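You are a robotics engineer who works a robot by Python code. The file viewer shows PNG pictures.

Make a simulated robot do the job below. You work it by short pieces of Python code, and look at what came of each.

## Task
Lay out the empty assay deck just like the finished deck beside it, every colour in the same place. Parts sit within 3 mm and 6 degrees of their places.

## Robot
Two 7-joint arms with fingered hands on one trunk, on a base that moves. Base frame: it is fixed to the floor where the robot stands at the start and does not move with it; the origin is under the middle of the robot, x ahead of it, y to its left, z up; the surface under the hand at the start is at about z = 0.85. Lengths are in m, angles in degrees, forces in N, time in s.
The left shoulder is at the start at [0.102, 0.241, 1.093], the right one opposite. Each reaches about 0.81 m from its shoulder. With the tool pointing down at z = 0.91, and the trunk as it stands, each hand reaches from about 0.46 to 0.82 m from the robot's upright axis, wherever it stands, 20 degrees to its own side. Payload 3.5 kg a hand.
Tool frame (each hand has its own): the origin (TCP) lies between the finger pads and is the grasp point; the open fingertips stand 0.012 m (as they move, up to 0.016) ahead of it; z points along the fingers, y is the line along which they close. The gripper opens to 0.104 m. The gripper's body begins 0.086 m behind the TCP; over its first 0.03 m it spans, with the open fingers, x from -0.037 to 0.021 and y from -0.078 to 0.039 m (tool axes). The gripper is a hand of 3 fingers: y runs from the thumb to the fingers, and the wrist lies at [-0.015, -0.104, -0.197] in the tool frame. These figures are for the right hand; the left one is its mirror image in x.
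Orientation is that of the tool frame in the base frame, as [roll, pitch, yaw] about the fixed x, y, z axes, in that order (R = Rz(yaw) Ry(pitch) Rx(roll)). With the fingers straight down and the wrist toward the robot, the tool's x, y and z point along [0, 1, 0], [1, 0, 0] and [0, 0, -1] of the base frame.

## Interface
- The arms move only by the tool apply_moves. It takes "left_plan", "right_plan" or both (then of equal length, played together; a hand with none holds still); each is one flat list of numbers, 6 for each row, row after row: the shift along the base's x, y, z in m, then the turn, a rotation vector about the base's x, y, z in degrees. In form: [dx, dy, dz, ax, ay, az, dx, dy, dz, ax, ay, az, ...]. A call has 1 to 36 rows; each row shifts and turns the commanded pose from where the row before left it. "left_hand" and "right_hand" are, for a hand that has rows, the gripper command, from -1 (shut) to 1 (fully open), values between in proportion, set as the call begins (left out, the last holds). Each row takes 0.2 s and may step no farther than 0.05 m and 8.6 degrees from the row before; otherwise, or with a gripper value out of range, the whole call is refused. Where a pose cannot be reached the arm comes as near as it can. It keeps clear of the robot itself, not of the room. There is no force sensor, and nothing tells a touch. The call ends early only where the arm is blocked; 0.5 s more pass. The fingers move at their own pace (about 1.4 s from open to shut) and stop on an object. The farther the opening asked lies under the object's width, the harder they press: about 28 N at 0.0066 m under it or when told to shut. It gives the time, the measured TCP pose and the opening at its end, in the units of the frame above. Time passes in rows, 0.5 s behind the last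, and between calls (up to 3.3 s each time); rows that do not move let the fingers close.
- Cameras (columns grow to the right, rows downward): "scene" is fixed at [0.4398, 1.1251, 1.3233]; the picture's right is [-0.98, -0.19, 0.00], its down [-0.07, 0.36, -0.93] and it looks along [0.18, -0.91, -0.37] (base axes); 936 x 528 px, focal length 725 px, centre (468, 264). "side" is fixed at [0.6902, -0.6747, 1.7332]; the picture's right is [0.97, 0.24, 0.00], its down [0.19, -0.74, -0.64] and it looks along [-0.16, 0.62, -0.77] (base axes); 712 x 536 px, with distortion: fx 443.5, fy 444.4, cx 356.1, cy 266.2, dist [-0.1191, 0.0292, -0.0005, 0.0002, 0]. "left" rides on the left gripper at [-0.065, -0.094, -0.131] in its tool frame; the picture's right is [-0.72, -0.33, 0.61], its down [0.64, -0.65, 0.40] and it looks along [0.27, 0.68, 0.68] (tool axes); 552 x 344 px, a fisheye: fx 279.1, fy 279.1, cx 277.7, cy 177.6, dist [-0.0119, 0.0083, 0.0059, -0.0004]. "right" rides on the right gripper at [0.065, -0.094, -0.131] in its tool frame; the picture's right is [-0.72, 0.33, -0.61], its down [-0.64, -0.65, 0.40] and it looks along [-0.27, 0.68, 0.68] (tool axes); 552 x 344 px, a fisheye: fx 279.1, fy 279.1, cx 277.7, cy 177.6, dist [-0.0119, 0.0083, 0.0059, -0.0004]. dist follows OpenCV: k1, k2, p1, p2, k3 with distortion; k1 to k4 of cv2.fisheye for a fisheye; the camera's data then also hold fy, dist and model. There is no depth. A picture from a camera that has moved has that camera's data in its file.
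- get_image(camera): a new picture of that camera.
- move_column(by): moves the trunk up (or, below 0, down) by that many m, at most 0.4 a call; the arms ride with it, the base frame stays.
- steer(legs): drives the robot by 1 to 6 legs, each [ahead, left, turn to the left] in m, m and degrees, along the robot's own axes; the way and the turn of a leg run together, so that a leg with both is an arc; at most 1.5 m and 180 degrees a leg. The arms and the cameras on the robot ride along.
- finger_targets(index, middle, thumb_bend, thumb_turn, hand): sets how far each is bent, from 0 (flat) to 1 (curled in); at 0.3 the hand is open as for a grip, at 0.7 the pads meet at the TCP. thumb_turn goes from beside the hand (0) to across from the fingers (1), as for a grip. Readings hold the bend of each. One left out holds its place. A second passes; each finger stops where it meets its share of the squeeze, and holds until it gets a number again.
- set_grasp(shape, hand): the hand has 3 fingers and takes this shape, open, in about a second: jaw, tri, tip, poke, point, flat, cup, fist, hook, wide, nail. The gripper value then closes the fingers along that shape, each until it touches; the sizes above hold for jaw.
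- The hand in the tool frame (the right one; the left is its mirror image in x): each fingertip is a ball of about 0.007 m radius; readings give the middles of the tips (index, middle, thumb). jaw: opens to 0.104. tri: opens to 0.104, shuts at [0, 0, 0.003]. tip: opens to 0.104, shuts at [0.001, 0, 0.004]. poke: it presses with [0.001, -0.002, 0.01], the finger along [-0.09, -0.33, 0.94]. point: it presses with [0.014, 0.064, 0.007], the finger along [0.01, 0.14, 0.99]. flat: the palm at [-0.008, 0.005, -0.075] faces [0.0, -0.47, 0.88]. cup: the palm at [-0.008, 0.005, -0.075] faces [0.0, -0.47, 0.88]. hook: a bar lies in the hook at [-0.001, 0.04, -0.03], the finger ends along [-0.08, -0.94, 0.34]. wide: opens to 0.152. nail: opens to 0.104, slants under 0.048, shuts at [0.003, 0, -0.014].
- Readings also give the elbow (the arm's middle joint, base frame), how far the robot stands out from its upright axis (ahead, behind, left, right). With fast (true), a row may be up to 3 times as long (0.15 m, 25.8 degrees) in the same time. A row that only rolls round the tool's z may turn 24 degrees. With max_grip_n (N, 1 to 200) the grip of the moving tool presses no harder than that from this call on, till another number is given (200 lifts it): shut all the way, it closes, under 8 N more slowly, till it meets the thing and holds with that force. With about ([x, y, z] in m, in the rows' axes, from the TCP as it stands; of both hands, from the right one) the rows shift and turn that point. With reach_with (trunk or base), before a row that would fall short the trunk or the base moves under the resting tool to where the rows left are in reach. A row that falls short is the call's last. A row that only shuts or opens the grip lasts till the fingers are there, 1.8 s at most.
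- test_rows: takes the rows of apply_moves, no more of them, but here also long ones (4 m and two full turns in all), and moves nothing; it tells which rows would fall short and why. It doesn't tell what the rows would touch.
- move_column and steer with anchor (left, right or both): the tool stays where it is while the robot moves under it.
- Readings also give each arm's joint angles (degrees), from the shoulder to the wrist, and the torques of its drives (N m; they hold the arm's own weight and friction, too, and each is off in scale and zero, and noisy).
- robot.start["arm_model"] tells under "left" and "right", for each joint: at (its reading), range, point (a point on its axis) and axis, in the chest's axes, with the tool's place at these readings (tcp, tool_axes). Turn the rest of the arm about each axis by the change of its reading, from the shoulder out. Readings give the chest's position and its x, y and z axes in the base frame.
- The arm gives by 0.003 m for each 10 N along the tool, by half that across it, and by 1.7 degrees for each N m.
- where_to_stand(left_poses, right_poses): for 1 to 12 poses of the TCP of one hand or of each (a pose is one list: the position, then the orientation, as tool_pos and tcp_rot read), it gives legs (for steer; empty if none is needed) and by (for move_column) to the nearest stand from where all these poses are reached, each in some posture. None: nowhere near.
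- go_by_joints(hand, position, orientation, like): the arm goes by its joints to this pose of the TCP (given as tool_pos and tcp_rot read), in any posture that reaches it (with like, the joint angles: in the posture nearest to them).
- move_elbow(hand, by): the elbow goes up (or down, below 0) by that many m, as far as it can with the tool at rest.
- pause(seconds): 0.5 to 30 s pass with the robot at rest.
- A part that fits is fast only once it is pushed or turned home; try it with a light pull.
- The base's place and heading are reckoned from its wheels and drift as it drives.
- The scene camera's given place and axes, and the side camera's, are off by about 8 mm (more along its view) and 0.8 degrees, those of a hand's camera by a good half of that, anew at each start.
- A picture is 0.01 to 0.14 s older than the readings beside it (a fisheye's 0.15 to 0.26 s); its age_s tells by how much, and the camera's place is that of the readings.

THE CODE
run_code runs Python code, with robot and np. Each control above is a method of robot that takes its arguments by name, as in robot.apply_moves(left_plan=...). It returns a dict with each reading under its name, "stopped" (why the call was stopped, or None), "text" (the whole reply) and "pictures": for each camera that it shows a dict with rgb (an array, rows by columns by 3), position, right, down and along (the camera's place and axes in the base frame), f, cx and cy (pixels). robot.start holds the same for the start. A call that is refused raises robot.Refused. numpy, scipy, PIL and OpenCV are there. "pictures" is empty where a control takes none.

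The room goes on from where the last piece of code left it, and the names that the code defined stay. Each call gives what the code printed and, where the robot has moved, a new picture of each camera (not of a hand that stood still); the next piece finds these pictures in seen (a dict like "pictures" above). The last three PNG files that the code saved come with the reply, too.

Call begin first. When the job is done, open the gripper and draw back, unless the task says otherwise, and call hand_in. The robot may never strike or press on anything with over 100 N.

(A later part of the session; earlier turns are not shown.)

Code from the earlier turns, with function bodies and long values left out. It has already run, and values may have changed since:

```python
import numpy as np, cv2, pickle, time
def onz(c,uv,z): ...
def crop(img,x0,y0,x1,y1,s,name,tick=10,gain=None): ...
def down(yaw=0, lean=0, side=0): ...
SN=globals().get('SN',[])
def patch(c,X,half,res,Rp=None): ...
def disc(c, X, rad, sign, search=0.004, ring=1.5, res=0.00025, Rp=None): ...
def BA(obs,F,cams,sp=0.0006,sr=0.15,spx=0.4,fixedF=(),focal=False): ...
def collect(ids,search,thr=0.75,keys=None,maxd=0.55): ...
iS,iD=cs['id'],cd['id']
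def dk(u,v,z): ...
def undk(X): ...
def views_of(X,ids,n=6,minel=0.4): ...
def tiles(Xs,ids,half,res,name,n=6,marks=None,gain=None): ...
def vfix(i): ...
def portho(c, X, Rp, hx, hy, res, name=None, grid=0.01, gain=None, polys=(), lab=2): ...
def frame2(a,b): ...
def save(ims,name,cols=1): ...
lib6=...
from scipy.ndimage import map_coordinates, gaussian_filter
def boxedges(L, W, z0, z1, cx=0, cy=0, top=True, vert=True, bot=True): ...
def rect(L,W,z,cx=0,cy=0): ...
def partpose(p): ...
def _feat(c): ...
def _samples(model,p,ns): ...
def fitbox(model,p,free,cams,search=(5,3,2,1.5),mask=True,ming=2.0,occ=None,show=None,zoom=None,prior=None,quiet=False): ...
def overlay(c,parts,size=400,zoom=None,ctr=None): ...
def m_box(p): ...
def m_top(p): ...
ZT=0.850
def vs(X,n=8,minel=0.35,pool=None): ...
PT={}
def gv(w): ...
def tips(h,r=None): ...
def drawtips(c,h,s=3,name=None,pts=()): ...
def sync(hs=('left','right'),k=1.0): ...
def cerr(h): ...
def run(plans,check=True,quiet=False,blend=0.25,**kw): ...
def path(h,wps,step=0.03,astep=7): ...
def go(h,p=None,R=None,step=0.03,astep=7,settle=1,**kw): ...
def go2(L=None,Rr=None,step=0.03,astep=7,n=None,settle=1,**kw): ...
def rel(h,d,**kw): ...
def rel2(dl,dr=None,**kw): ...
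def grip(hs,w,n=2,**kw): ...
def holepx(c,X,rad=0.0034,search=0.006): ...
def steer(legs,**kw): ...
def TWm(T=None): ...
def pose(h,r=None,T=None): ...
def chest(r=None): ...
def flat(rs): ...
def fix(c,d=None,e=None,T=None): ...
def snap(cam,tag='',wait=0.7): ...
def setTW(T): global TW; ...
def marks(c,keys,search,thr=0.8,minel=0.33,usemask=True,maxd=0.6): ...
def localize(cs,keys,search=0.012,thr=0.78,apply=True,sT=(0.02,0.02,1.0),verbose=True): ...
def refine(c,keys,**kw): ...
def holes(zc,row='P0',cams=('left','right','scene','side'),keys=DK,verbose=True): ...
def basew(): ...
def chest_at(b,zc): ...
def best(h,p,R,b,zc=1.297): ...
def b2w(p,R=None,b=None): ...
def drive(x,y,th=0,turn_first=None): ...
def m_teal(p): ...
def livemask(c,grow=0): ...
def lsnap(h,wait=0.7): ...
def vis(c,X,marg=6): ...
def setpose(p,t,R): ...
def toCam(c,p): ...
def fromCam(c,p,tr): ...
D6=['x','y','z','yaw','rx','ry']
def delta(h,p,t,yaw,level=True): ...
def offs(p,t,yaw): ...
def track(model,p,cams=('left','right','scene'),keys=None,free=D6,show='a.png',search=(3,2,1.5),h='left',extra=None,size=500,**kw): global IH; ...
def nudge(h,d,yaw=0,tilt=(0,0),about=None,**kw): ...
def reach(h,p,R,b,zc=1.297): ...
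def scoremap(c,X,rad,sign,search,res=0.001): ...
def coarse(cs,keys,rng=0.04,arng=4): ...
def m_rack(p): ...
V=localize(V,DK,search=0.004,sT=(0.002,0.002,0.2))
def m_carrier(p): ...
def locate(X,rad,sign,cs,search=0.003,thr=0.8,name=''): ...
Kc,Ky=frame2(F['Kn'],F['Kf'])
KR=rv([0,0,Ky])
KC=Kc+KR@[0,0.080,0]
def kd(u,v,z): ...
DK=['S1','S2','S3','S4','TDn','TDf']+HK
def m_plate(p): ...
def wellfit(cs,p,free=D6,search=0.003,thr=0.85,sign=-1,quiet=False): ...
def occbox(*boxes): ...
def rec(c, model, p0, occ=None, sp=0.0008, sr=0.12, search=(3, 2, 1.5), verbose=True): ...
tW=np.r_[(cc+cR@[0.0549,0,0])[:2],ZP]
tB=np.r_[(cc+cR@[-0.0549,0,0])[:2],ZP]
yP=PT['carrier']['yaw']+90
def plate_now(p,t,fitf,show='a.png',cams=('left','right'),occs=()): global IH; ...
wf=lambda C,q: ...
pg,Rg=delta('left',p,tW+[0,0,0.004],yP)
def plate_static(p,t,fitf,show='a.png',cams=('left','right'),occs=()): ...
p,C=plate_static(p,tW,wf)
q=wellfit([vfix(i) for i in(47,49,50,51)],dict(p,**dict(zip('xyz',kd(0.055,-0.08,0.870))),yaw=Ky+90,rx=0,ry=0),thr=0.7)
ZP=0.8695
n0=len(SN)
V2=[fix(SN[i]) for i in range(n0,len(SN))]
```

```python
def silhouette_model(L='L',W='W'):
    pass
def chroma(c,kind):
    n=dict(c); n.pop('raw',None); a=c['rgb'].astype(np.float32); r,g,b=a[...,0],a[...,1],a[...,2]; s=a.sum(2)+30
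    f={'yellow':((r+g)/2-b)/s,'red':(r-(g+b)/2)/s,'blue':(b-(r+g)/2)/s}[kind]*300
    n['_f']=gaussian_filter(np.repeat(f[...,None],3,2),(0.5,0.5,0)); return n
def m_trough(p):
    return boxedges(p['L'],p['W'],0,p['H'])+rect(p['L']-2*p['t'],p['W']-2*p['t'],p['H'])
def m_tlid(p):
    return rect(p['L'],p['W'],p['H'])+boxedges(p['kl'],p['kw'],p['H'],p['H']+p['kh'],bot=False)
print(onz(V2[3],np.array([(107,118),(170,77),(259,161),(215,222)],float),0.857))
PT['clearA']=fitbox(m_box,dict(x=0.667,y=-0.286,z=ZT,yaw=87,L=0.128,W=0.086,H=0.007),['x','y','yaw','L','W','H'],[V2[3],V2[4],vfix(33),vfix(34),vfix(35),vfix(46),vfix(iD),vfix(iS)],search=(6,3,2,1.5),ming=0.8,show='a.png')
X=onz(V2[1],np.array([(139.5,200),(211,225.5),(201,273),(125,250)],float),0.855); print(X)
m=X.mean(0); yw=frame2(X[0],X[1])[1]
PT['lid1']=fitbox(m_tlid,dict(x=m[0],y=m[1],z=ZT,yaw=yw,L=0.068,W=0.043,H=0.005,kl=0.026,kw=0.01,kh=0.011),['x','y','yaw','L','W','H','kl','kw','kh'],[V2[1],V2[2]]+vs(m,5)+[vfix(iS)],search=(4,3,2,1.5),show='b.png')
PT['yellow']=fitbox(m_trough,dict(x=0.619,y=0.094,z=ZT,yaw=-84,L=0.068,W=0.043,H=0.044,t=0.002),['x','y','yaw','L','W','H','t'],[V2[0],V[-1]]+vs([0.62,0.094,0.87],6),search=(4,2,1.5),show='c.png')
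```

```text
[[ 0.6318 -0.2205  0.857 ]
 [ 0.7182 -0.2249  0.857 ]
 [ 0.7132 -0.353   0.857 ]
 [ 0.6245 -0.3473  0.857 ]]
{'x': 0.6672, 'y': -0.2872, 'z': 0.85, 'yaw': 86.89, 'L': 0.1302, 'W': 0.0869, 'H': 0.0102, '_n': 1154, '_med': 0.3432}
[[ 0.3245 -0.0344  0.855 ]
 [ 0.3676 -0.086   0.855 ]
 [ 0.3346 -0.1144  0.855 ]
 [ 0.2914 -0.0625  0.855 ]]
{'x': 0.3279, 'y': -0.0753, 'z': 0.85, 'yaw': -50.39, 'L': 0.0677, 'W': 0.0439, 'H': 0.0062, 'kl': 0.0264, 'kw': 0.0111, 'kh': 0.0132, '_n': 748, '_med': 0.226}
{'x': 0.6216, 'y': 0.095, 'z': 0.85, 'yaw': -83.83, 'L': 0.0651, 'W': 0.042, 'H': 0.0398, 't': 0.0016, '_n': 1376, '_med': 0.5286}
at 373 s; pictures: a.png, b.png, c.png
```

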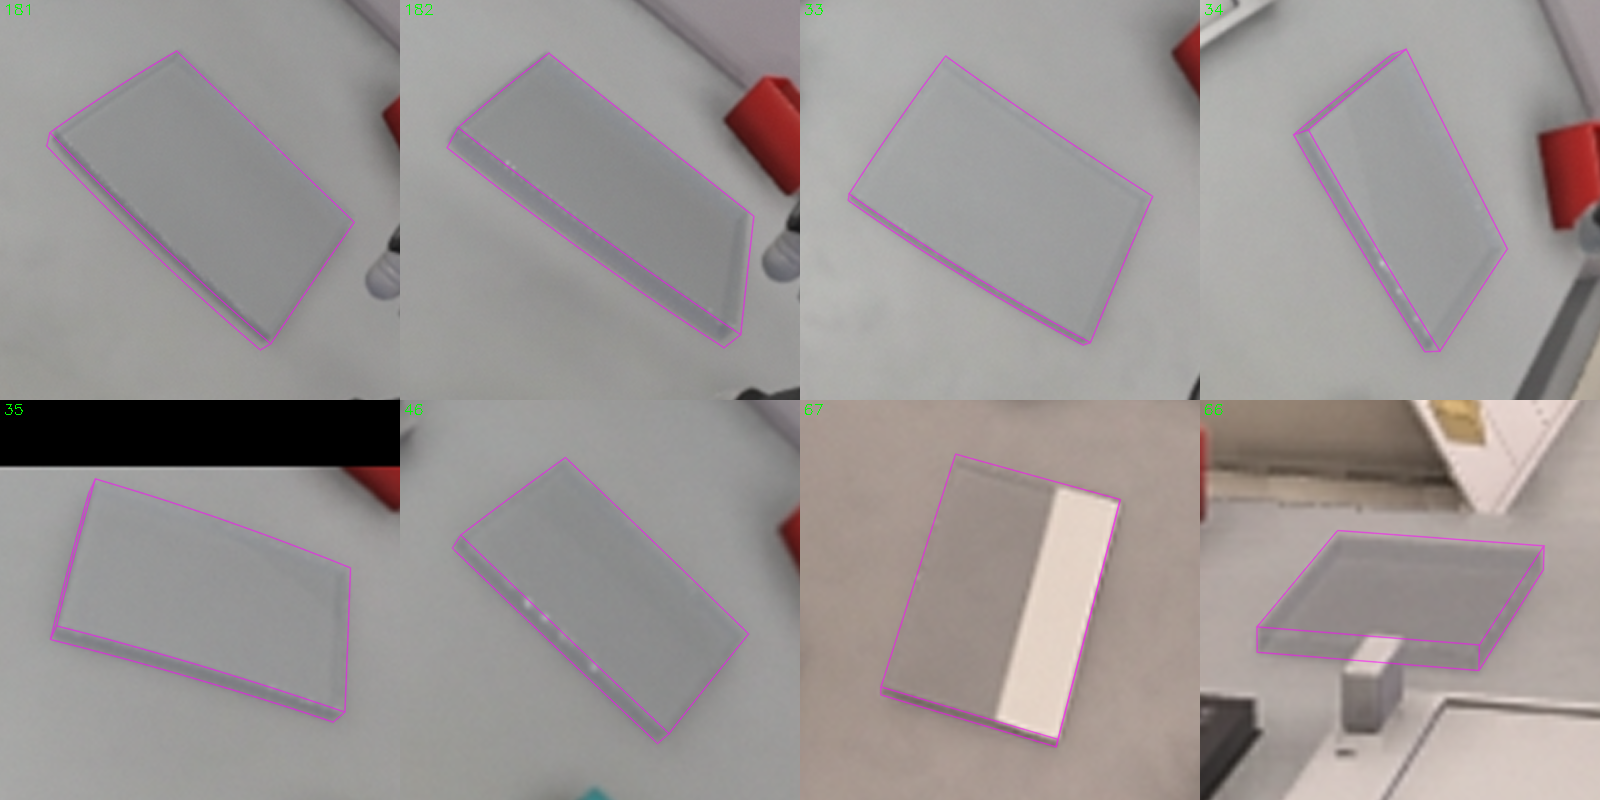

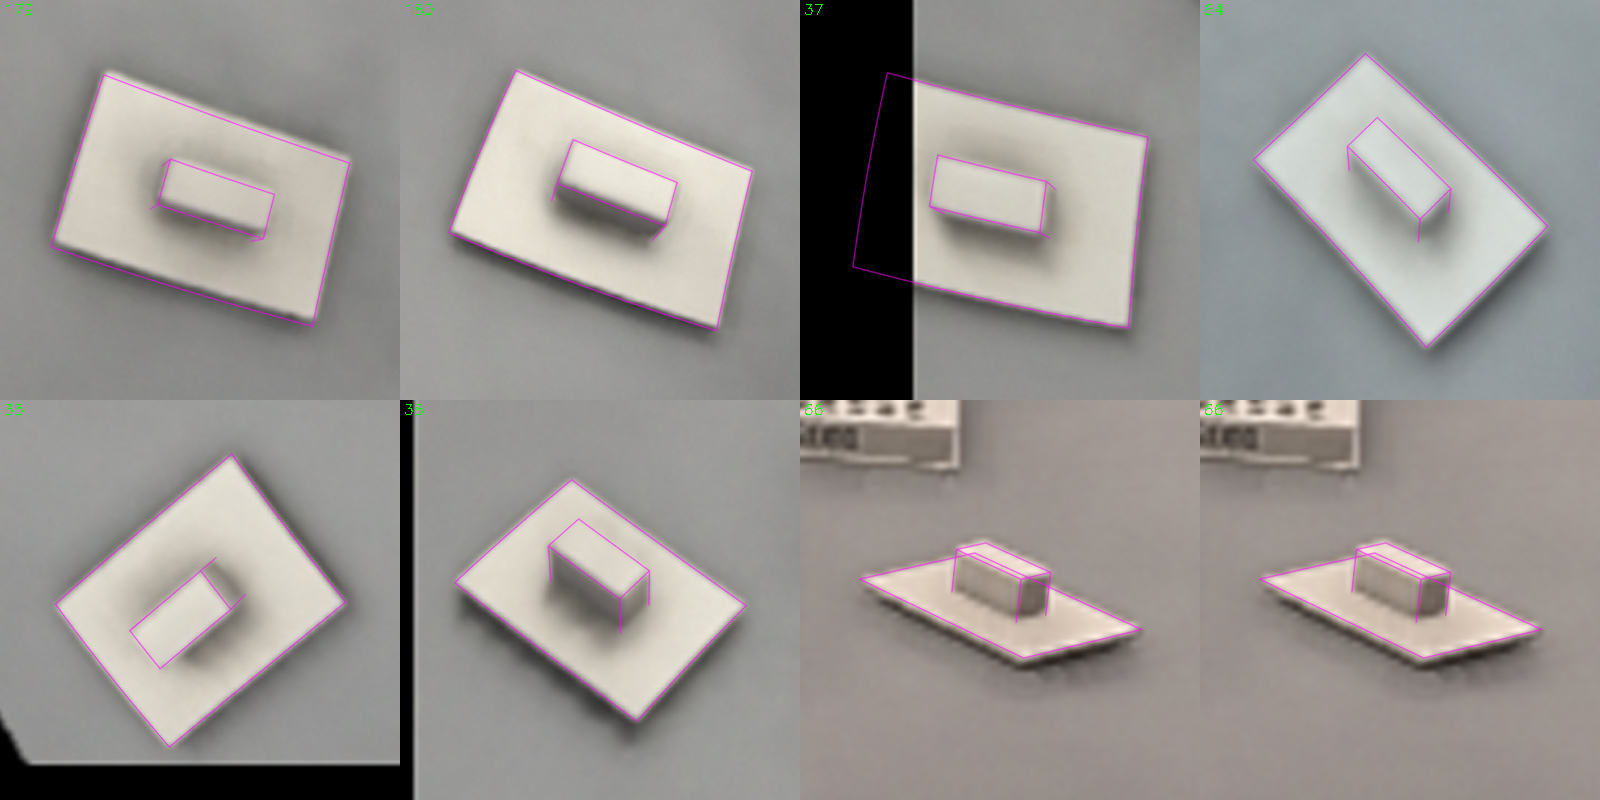

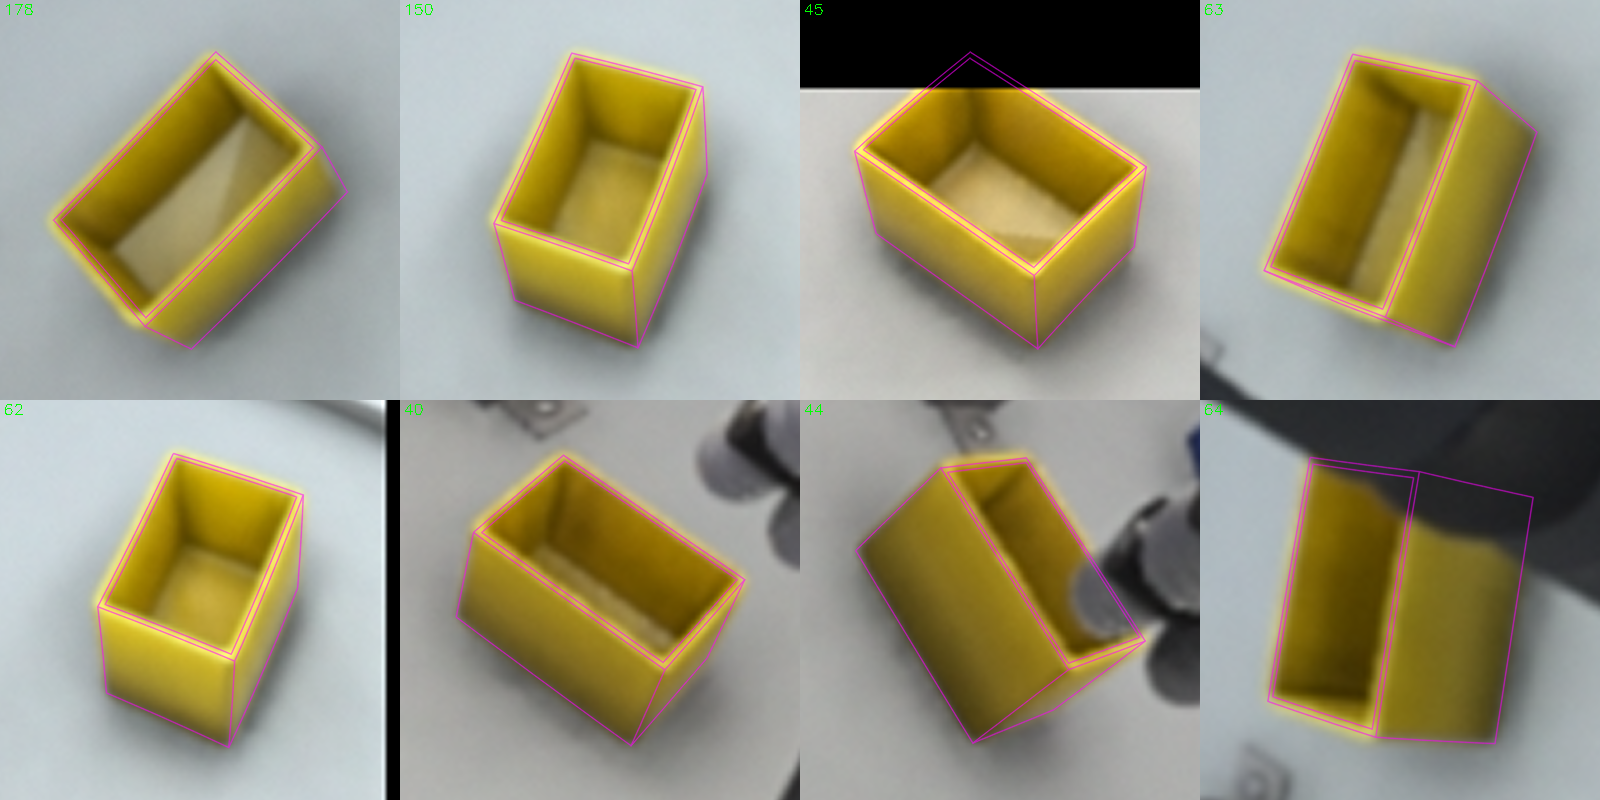

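```python
src=lib6.replace("ok+=[max((R@np.array(q,float))@d for q in nn)>0.12]*n","dd=[(R@np.array(q,float))@d for q in nn]; ok+=[(max(dd)>0.12) if not c.get('sil') else (max(dd)>0.03 and (len(dd)==1 or min(dd)<-0.03))]*n")
open('lib6.py','w').write(src); exec(src)
def chroma(c,kind):
    n=dict(c); n.pop('raw',None); a=c['rgb'].astype(np.float32); r,g,b=a[...,0],a[...,1],a[...,2]
    f={'yellow':((r+g)/2-b),'red':(r-(g+b)/2),'blue':(b-(r+g)/2)}[kind]
    n['_f']=gaussian_filter(np.repeat(f[...,None],3,2),(0.5,0.5,0)); n['sil']=True; return n
cs=snap('scene',wait=0); cd=snap('side',wait=0)
cy=[V2[0],V[-1]]+vs([0.62,0.094,0.87],8)
PT['yellow']=fitbox(m_box,dict(PT['yellow'],L=0.068,W=0.043,H=0.041),['x','y','yaw','L','W','H'],[chroma(c,'yellow') for c in cy+[vfix(iD)]],search=(3,2,1.5),show='a.png')
fitbox(m_box,dict(PT['yellow']),['x','y','yaw','L','W','H'],[dict(c,sil=True) for c in cy+[vfix(iD)]],search=(2,1.5))
PT['red']=fitbox(m_box,dict(PT['yellow'],x=0.806,y=-0.374,yaw=59),['x','y','yaw'],[chroma(c,'red') for c in [vfix(33),vfix(46),vfix(34),vfix(iD),vfix(iS)]],search=(6,3,2,1.5),show='b.png')
PT['blue']=fitbox(m_box,dict(PT['yellow'],x=0.831,y=0.137,yaw=64),['x','y','yaw'],[chroma(c,'blue') for c in [V2[0],V[-1],vfix(62),vfix(63),vfix(39),vfix(iD),vfix(iS),vfix(45)]],search=(6,3,2,1.5),show='c.png')
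```

```text
{'x': 0.6219, 'y': 0.0952, 'z': 0.85, 'yaw': -83.84, 'L': 0.065, 'W': 0.0416, 'H': 0.0412, 't': 0.0016, '_n': 864, '_med': 0.2822}
{'x': 0.6215, 'y': 0.0949, 'z': 0.85, 'yaw': -84.5, 'L': 0.0651, 'W': 0.042, 'H': 0.0385, 't': 0.0016, '_n': 834, '_med': 0.2939}
{'x': 0.8066, 'y': -0.3737, 'z': 0.85, 'yaw': 57.87, 'L': 0.065, 'W': 0.0416, 'H': 0.0412, 't': 0.0016, '_n': 406, '_med': 0.2806}
{'x': 0.8381, 'y': 0.139, 'z': 0.85, 'yaw': 61.69, 'L': 0.065, 'W': 0.0416, 'H': 0.0412, 't': 0.0016, '_n': 534, '_med': 0.3279}
at 373 s; pictures: a.png, b.png, c.png
```

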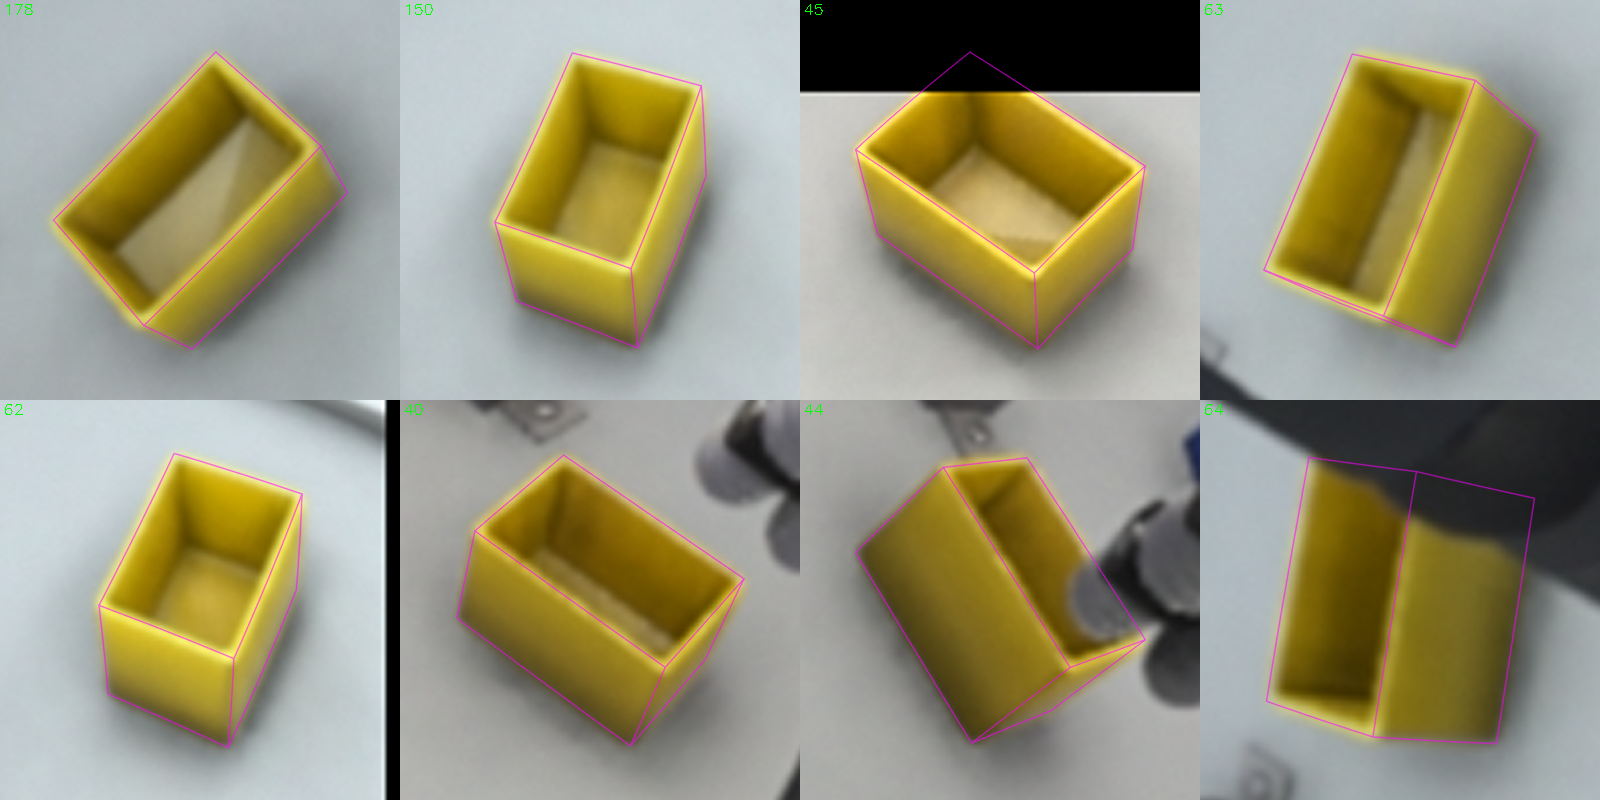

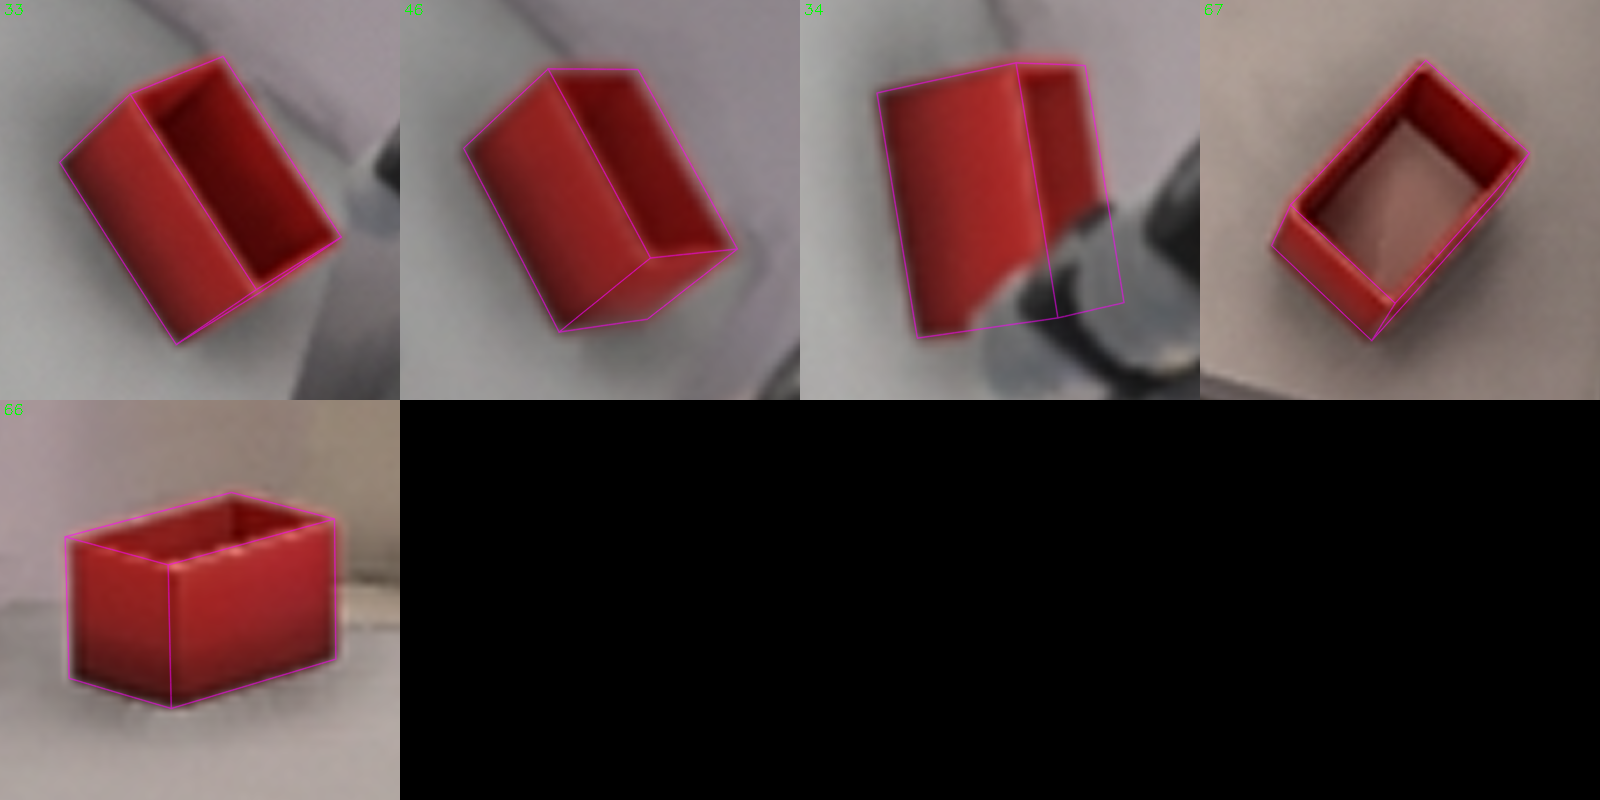

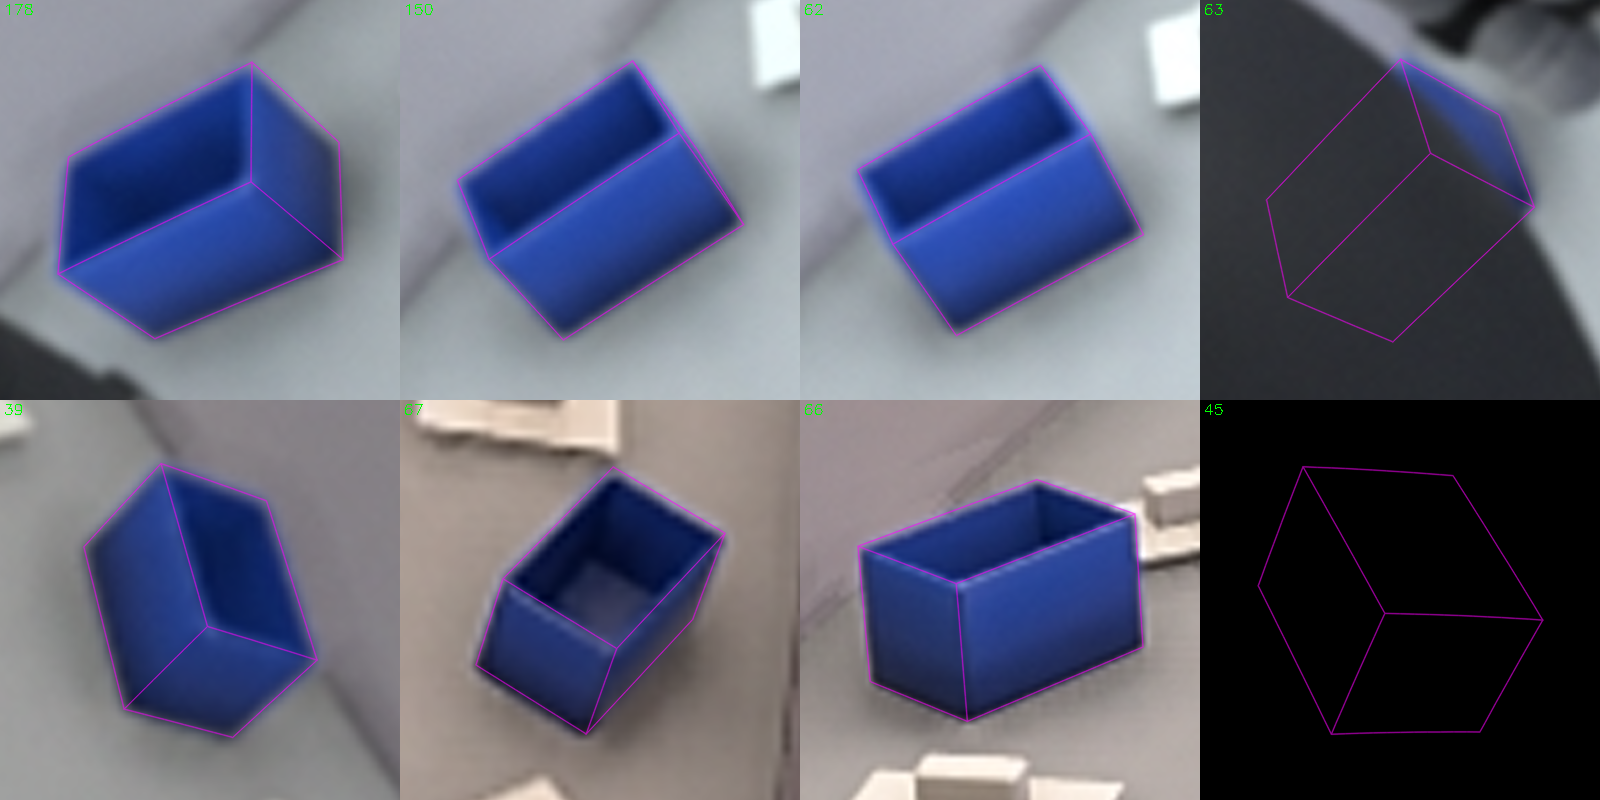

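```python
for u in(-0.077,0,0.077):
    t=kd(u,0.05,0.9085); q=fitbox(m_tlid,dict(PT['lid1'],x=t[0],y=t[1],z=t[2],yaw=Ky),['x','y','z','yaw'],[vfix(i) for i in(47,48,49,50,51)],search=(3,2,1.5),quiet=True)
    print(np.round(((partpose(q)[0]-KC)@KR)[:2]*1000,1),'top',round(q['z']+q['H'],4),round(q['yaw']-Ky,2),q['_med'])
go('right',[0.45,-0.25,1.0],down(10),quiet=True)
go('right',[0.43,-0.02,1.04],down(35),quiet=True)
p=dict(PT['yellow'],rx=0,ry=0); Rg=down(p['yaw']+90)
go('left',[p['x'],p['y'],0.94],Rg,left_hand=gv(0.066),quiet=True)
c1=lsnap('left'); q=fitbox(m_box,p,['x','y','yaw'],[chroma(c1,'yellow')],search=(4,2,1.5))
go('left',[p['x'],p['y'],0.882],Rg,step=0.01)
r=grip('left',None,n=4,max_grip_n=15); print(r['left_fingertips'])
c1=lsnap('left'); p=fitbox(m_box,p,['x','y','yaw'],[chroma(c1,'yellow')],search=(4,2,1.5)); IH=toCam(c1,p)
rel('left',[0,0,0.015],step=0.004,blend=0)
c2=lsnap('left'); p=fitbox(m_box,fromCam(c2,p,IH),D6,[chroma(c2,'yellow')],search=(3,2,1.5),show='a.png',prior=dict(z=0.001,rx=1,ry=1))
```

```text
[-76.8  49.6] top 0.9123 0.28 0.3971650828845298
[-0.1 49.6] top 0.9127 -0.09 0.36112927501817177
[76.7 49.7] top 0.9124 0.16 0.3655268324470875
{'x': 0.6202, 'y': 0.0956, 'z': 0.85, 'yaw': -83.97, 'L': 0.065, 'W': 0.0416, 'H': 0.0412, 't': 0.0016, '_n': 71, '_med': 0.3381, 'rx': 0, 'ry': 0}
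l p [0.6269, 0.0704, 0.881] [-179.7, 0.0, 93.5] w 0.0664 err [ 1.6  1.5 -1. ] [-0.03  0.3  -0.21] q [64, 19, -71, 41, 42, -43, 39]
l p [0.627, 0.0704, 0.881] [-179.7, 0.0, 93.5] w 0.0368 err [ 1.3  1.1 -0.7] [-0.02  0.22 -0.16] q [64, 19, -71, 41, 42, -43, 39]
[[-0.0054, 0.0246, 0.0045], [0.0107, 0.025, 0.0045], [-0.0003, -0.0293, 0.0031]]
{'x': 0.6202, 'y': 0.0959, 'z': 0.85, 'yaw': -83.28, 'L': 0.065, 'W': 0.0416, 'H': 0.0412, 't': 0.0016, '_n': 41, '_med': 0.1166, 'rx': 0, 'ry': 0}
l p [0.626, 0.0707, 0.8981] [-179.8, 0.0, 93.5] w 0.0368 err [0.3 1.4 1.3] [-0.01  0.12 -0.16] q [65, 21, -71, 45, 42, -46, 40]
{'x': 0.6201, 'y': 0.0941, 'z': 0.8656, 'yaw': -83.24, 'L': 0.065, 'W': 0.0416, 'H': 0.0412, 't': 0.0016, '_n': 42, '_med': 0.1117, 'rx': 0.05, 'ry': -0.29}
at 386 s; pictures: scene, right, left, side, a.png
```

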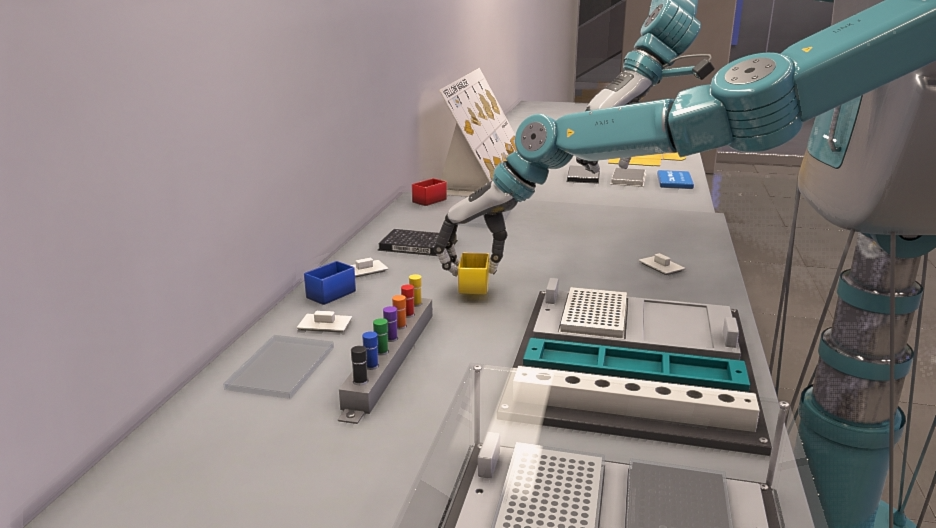

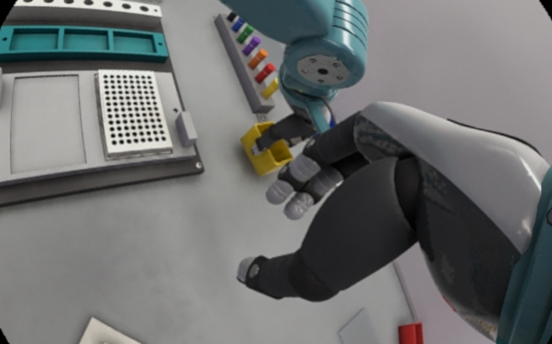

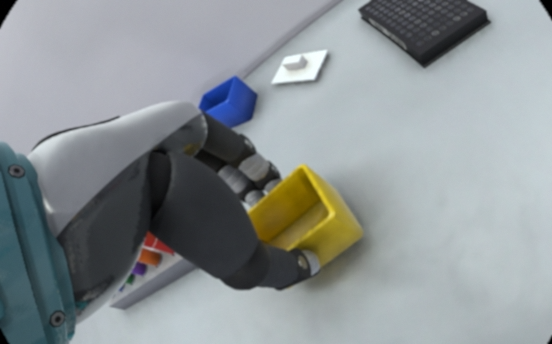

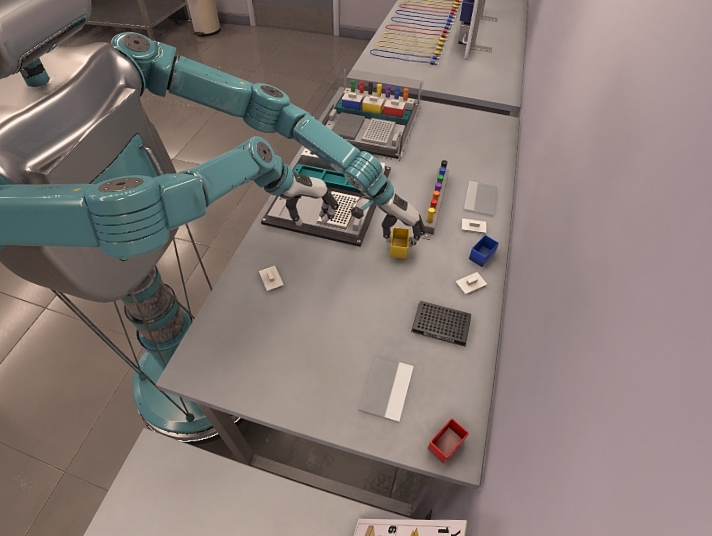

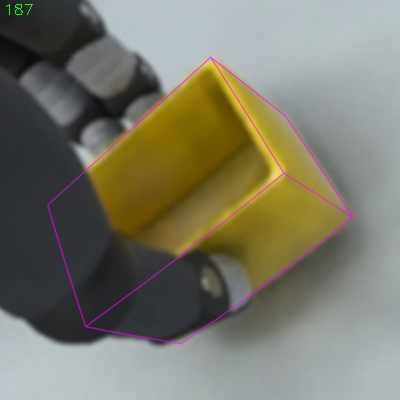

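```python
PT['teal'].update(rx=0,ry=0); tc,tRm=partpose(PT['teal']); ZTR=0.8697; yT=PT['teal']['yaw']
tP={k:np.r_[(tc+tRm@[u,0,0])[:2],ZTR] for k,u in(('blue',-0.0769),('yellow',0),('red',0.0769))}
def near(yaw,ref): return ref+(yaw-ref+90)%180-90
def tool_occ(h):
    # capsules along the fingers of a hand, for the other cameras
    p,R=pose(h); T=tips(h); s=1 if h=='right' else -1; K=[p+R@[0.006*s,0.04,-0.075],p+R@[-0.012*s,0.04,-0.075],p+R@[0,-0.045,-0.07]]
    segs=[]
    for t,k,sg in zip(T,K,(1,1,-1)):
        m=(t+k)/2+R@[0,sg*0.012,0.008]; segs+=[(t,m,0.0115),(m,k,0.015)]
    segs+=[(p+R@[0,0.0,-0.09],p+R@[-0.015*s,-0.104,-0.197],0.045)]
    def f(c,X):
        out=np.zeros(len(X),bool)
        if c['cam']==h: return out
        o=c['position']; D=X-o; L=np.linalg.norm(D,axis=1); D=D/L[:,None]
        for a,b,r in segs:
            for s_ in np.linspace(0,1,7):
                q=a+(b-a)*s_-o; t=D@q; out|=(t<L+0.003)&((q@q-t*t)<r*r)
        return out
    return f
def anyocc(*fs): return lambda c,X: np.any([f(c,X) for f in fs],0)
def trough_now(p,name,held=True,show='a.png',cams=('left','right','scene'),others=()):
    global IH
    C=[lsnap(k,0.7 if i==0 else 0) if k in('left','right') else snap(k,wait=0) for i,k in enumerate(cams)]
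    hc=[c for c in C if c['cam'] in('left','right')]; fc=[c for c in C if c['cam'] not in('left','right')]
    hc=localize(hc,DK,search=0.003,apply=False,sT=(0.0005,0.0005,0.07),verbose=False)
    q=fromCam(hc[0],p,IH) if held else p
    to=tool_occ('left'); ob=[(o,0.072,0.047,0,0.046) for o in others]
    oc=anyocc(occbox((q,0.072,0.048,-0.001,0.044),*ob),to)
    hc=[rec(c,m_teal,PT['teal'],oc,search=(2,1.5)) for c in hc]; C=hc+fc
    q=fromCam(hc[0],p,IH) if held else p; offs(q,tP[name],yT)
    oc=anyocc(occbox((PT['teal'],0.262,0.056,0,0.0155),*ob),to)
    q=fitbox(m_box,q,D6,[chroma(c,name) for c in C],search=(3,2,1.5),occ=oc,quiet=True,prior=dict(x=0.003,y=0.003,z=0.002,yaw=2,rx=1.5,ry=1.5)); offs(q,tP[name],yT); print('  n',q['_n'],'med %.2f'%q['_med'])
    if held: IH=toCam(hc[0],q)
    if show: save([overlay(c,[(m_box,q),(m_teal,PT['teal'])],size=450,zoom=3 if c['cam']!='right' else 4.5,ctr=partpose(q)[0]+[0,0,0.015]) for c in C],show,len(C))
    return q,C
IH=toCam(c2,p); yy=near(yT,-182)
pg,Rg=delta('left',p,tP['yellow']+[0,0,0.018],yy)
rel('left',[0,0,0.08],step=0.015,blend=0,quiet=True)
go('left',pg+[0,0,0.06],Rg,step=0.02,astep=4)
go('right',[0.40,0.10,1.0],down(35),quiet=True)
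go('left',pg,Rg,step=0.012,blend=0)
p,C=trough_now(p,'yellow')
```

```text
l p [0.3998, 0.2958, 0.9791] [-179.9, -0.4, -5.7] w 0.0354 err [2.6 2.4 0.3] [-0.03 -0.11 -0.17] q [58, 63, -59, 60, 114, -88, -103]
l p [0.3981, 0.296, 0.9188] [-179.9, -0.3, -5.5] w 0.0369 err [ 0.9  2.5 -0. ] [-0.03 -0.01  0.03] q [54, 59, -59, 53, 113, -85, -109]
  rec left [-0.6 -0.   0.3] [-0.01 -0.29 -0.04] n 220 med 0.14
  rec right [-0.1 -0.2  0.4] [-0.   -0.01 -0.04] n 253 med 0.14
  off u 2.16 v 1.09 z 18.24 mm, yaw -0.06 rx 0.13 ry 0.24
  off u 1.78 v 1.05 z 16.93 mm, yaw -1.65 rx -2.26 ry -0.56
  n 139 med 0.24
at 398 s; pictures: scene, right, left, side, a.png
```

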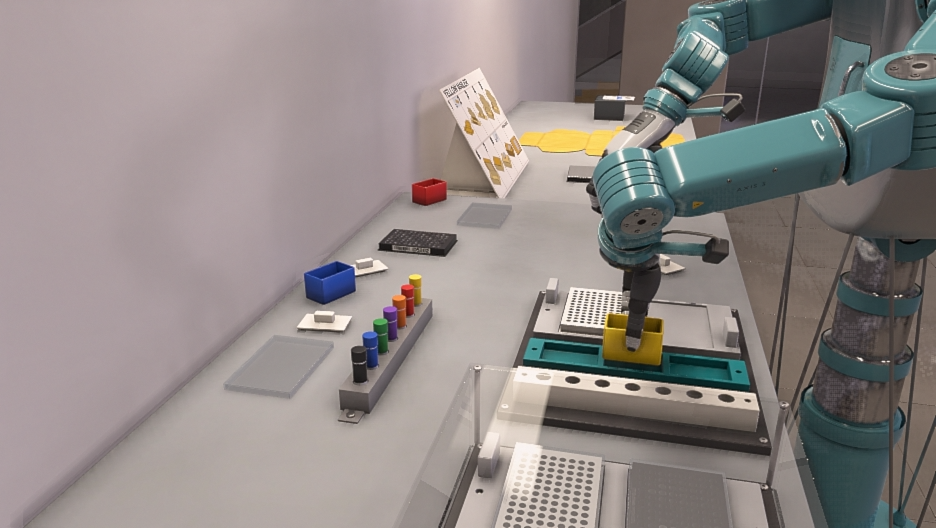

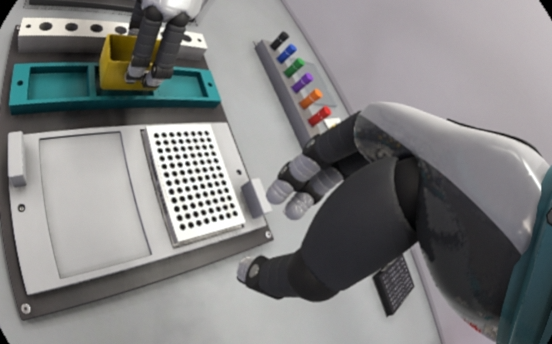

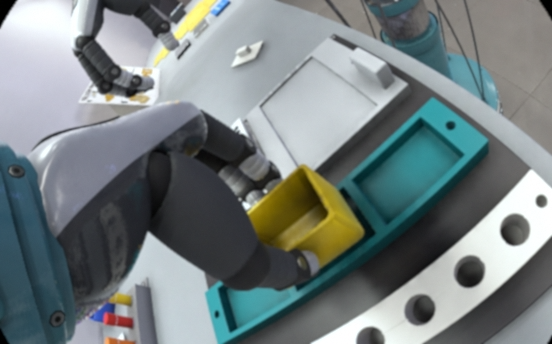

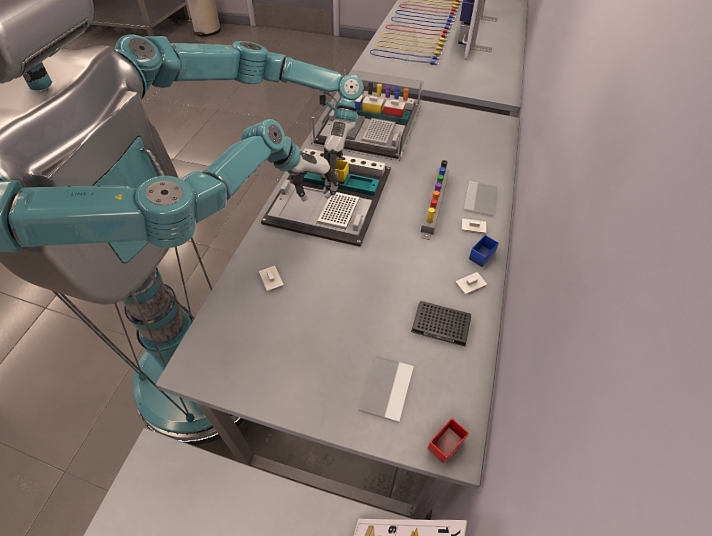

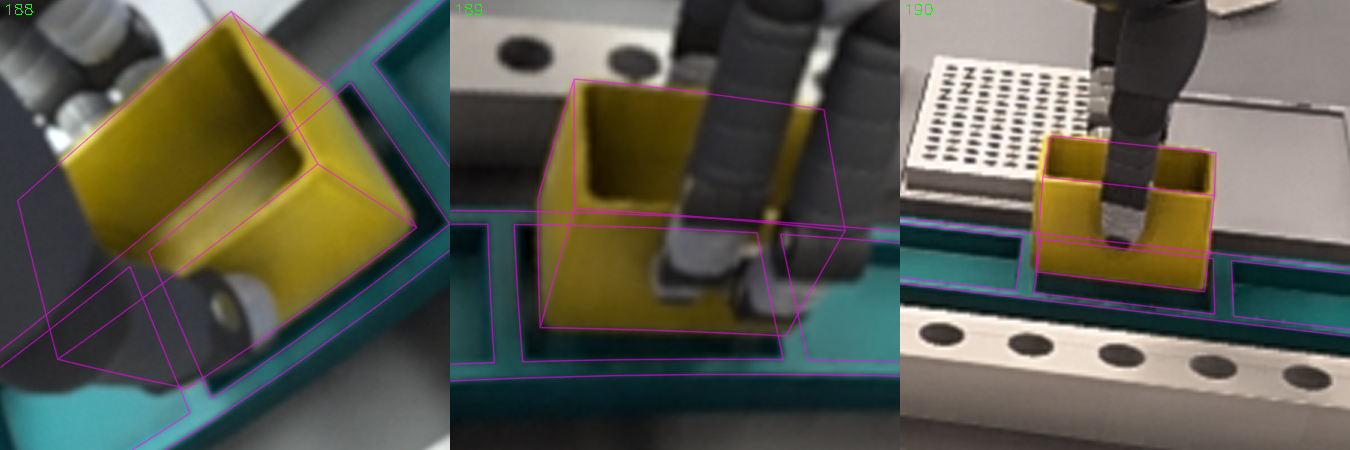

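```python
for k in('yellow','red','blue'): PT[k].update(L=0.0662,W=0.0426,H=0.0412)
p.update(L=0.0662,W=0.0426); p=fitbox(m_box,p,D6,[chroma(c,'yellow') for c in C],search=(2,1.5),occ=tool_occ('left'),prior=dict(x=0.003,y=0.003,z=0.002,yaw=2,rx=1.5,ry=1.5)); IH=toCam(C[0],p)
def damp(p,k=0.5): return dict(p,rx=p['rx']*k,ry=p['ry']*k)
pg,Rg=delta('left',damp(p),tP['yellow']+[0,0,0.0115],yy); go('left',pg,Rg,step=0.003,astep=0.6,blend=0)
p,C=trough_now(p,'yellow')
```

```text
{'x': 0.3862, 'y': 0.3128, 'z': 0.887, 'yaw': 175.87, 'L': 0.0662, 'W': 0.0426, 'H': 0.0412, 't': 0.0016, '_n': 153, '_med': 0.1748, 'rx': -1.35, 'ry': -0.47}
l p [0.3959, 0.2942, 0.9133] [179.2, -0.6, -3.9] w 0.0366 err [1.5 0.8 0.2] [-0.25 -0.09 -0.08] q [52, 60, -58, 54, 114, -84, -109]
  rec left [-0.3  0.1  0.4] [ 0.  -0.  -0.1] n 199 med 0.12
  rec right [-0.  -0.3  0.6] [-0.01 -0.   -0.01] n 213 med 0.13
  off u -0.24 v -0.20 z 11.73 mm, yaw -0.28 rx -0.50 ry -0.44
  off u -0.83 v -0.27 z 11.21 mm, yaw 0.68 rx -0.67 ry -0.56
  n 164 med 0.13
at 399 s; pictures: scene, left, side, a.png
```

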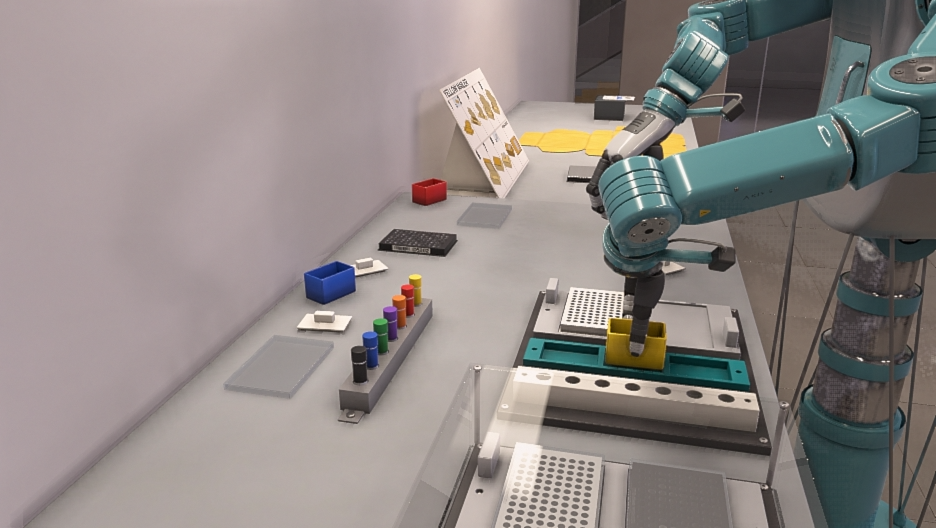

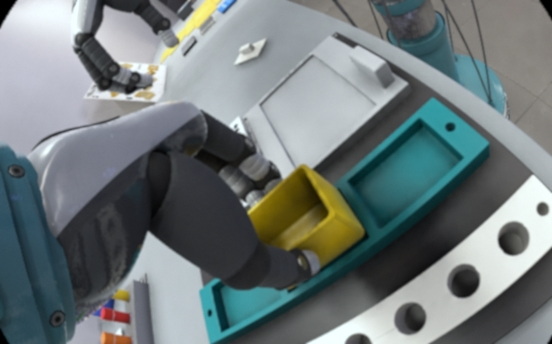

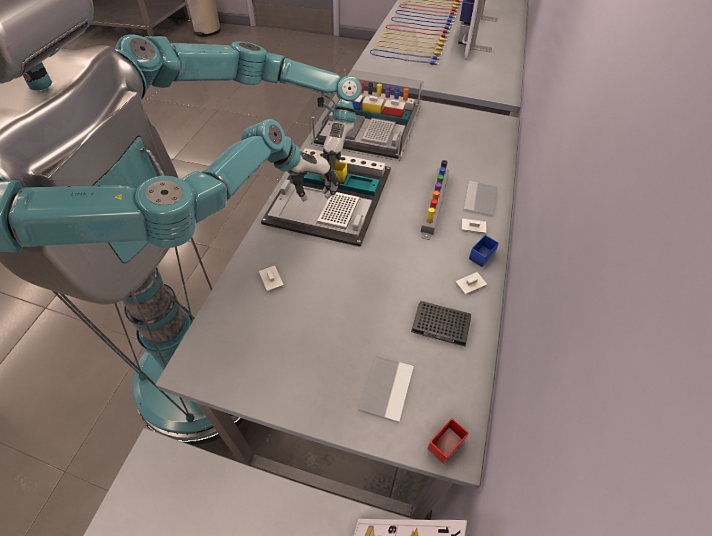

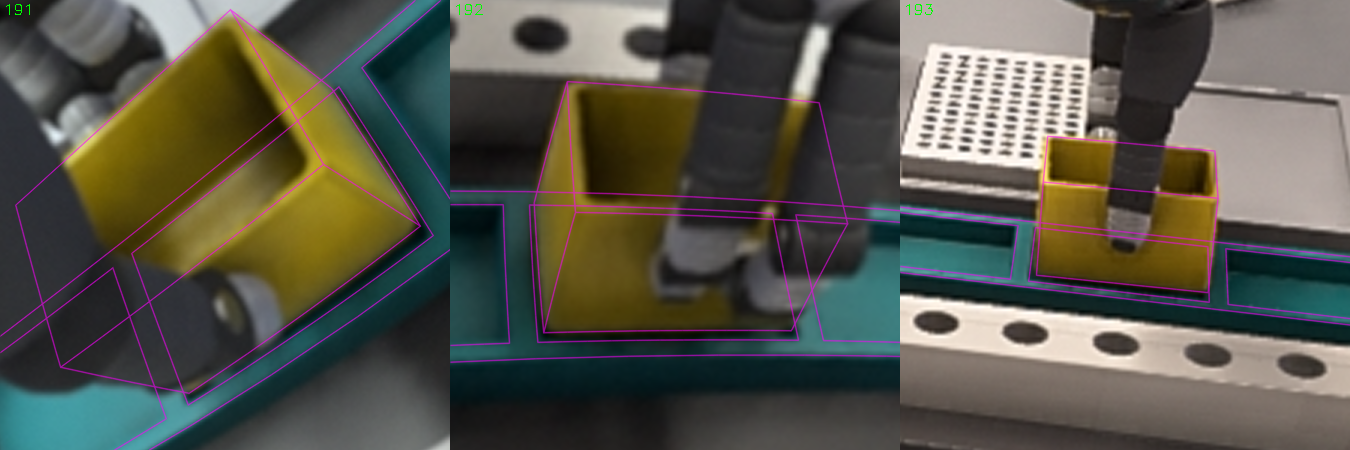

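```python
nudge('left',[0.0006,0.0002,-0.001],-0.3,quiet=True,settle=0)
nudge('left',[0,0,-0.011],step=0.002)
p,C=trough_now(p,'yellow',show=None)
```

```text
l p [0.3969, 0.2946, 0.9103] [179.3, -0.9, -4.0] w 0.0374 err [1.9 1.1 9.2] [-0.16 -0.39  0.12] q [52, 58, -58, 52, 114, -84, -110]
  rec left [-0.4  0.1  0.5] [ 0.   -0.08 -0.08] n 196 med 0.12
  rec right [-0.  -0.1  0.3] [-0.01 -0.01 -0.02] n 225 med 0.11
  off u 1.15 v -0.73 z 7.74 mm, yaw 0.67 rx -0.62 ry -0.19
  off u 0.45 v -0.04 z 9.87 mm, yaw 0.77 rx -0.80 ry -0.58
  n 166 med 0.19
at 402 s; pictures: scene, left, side
```

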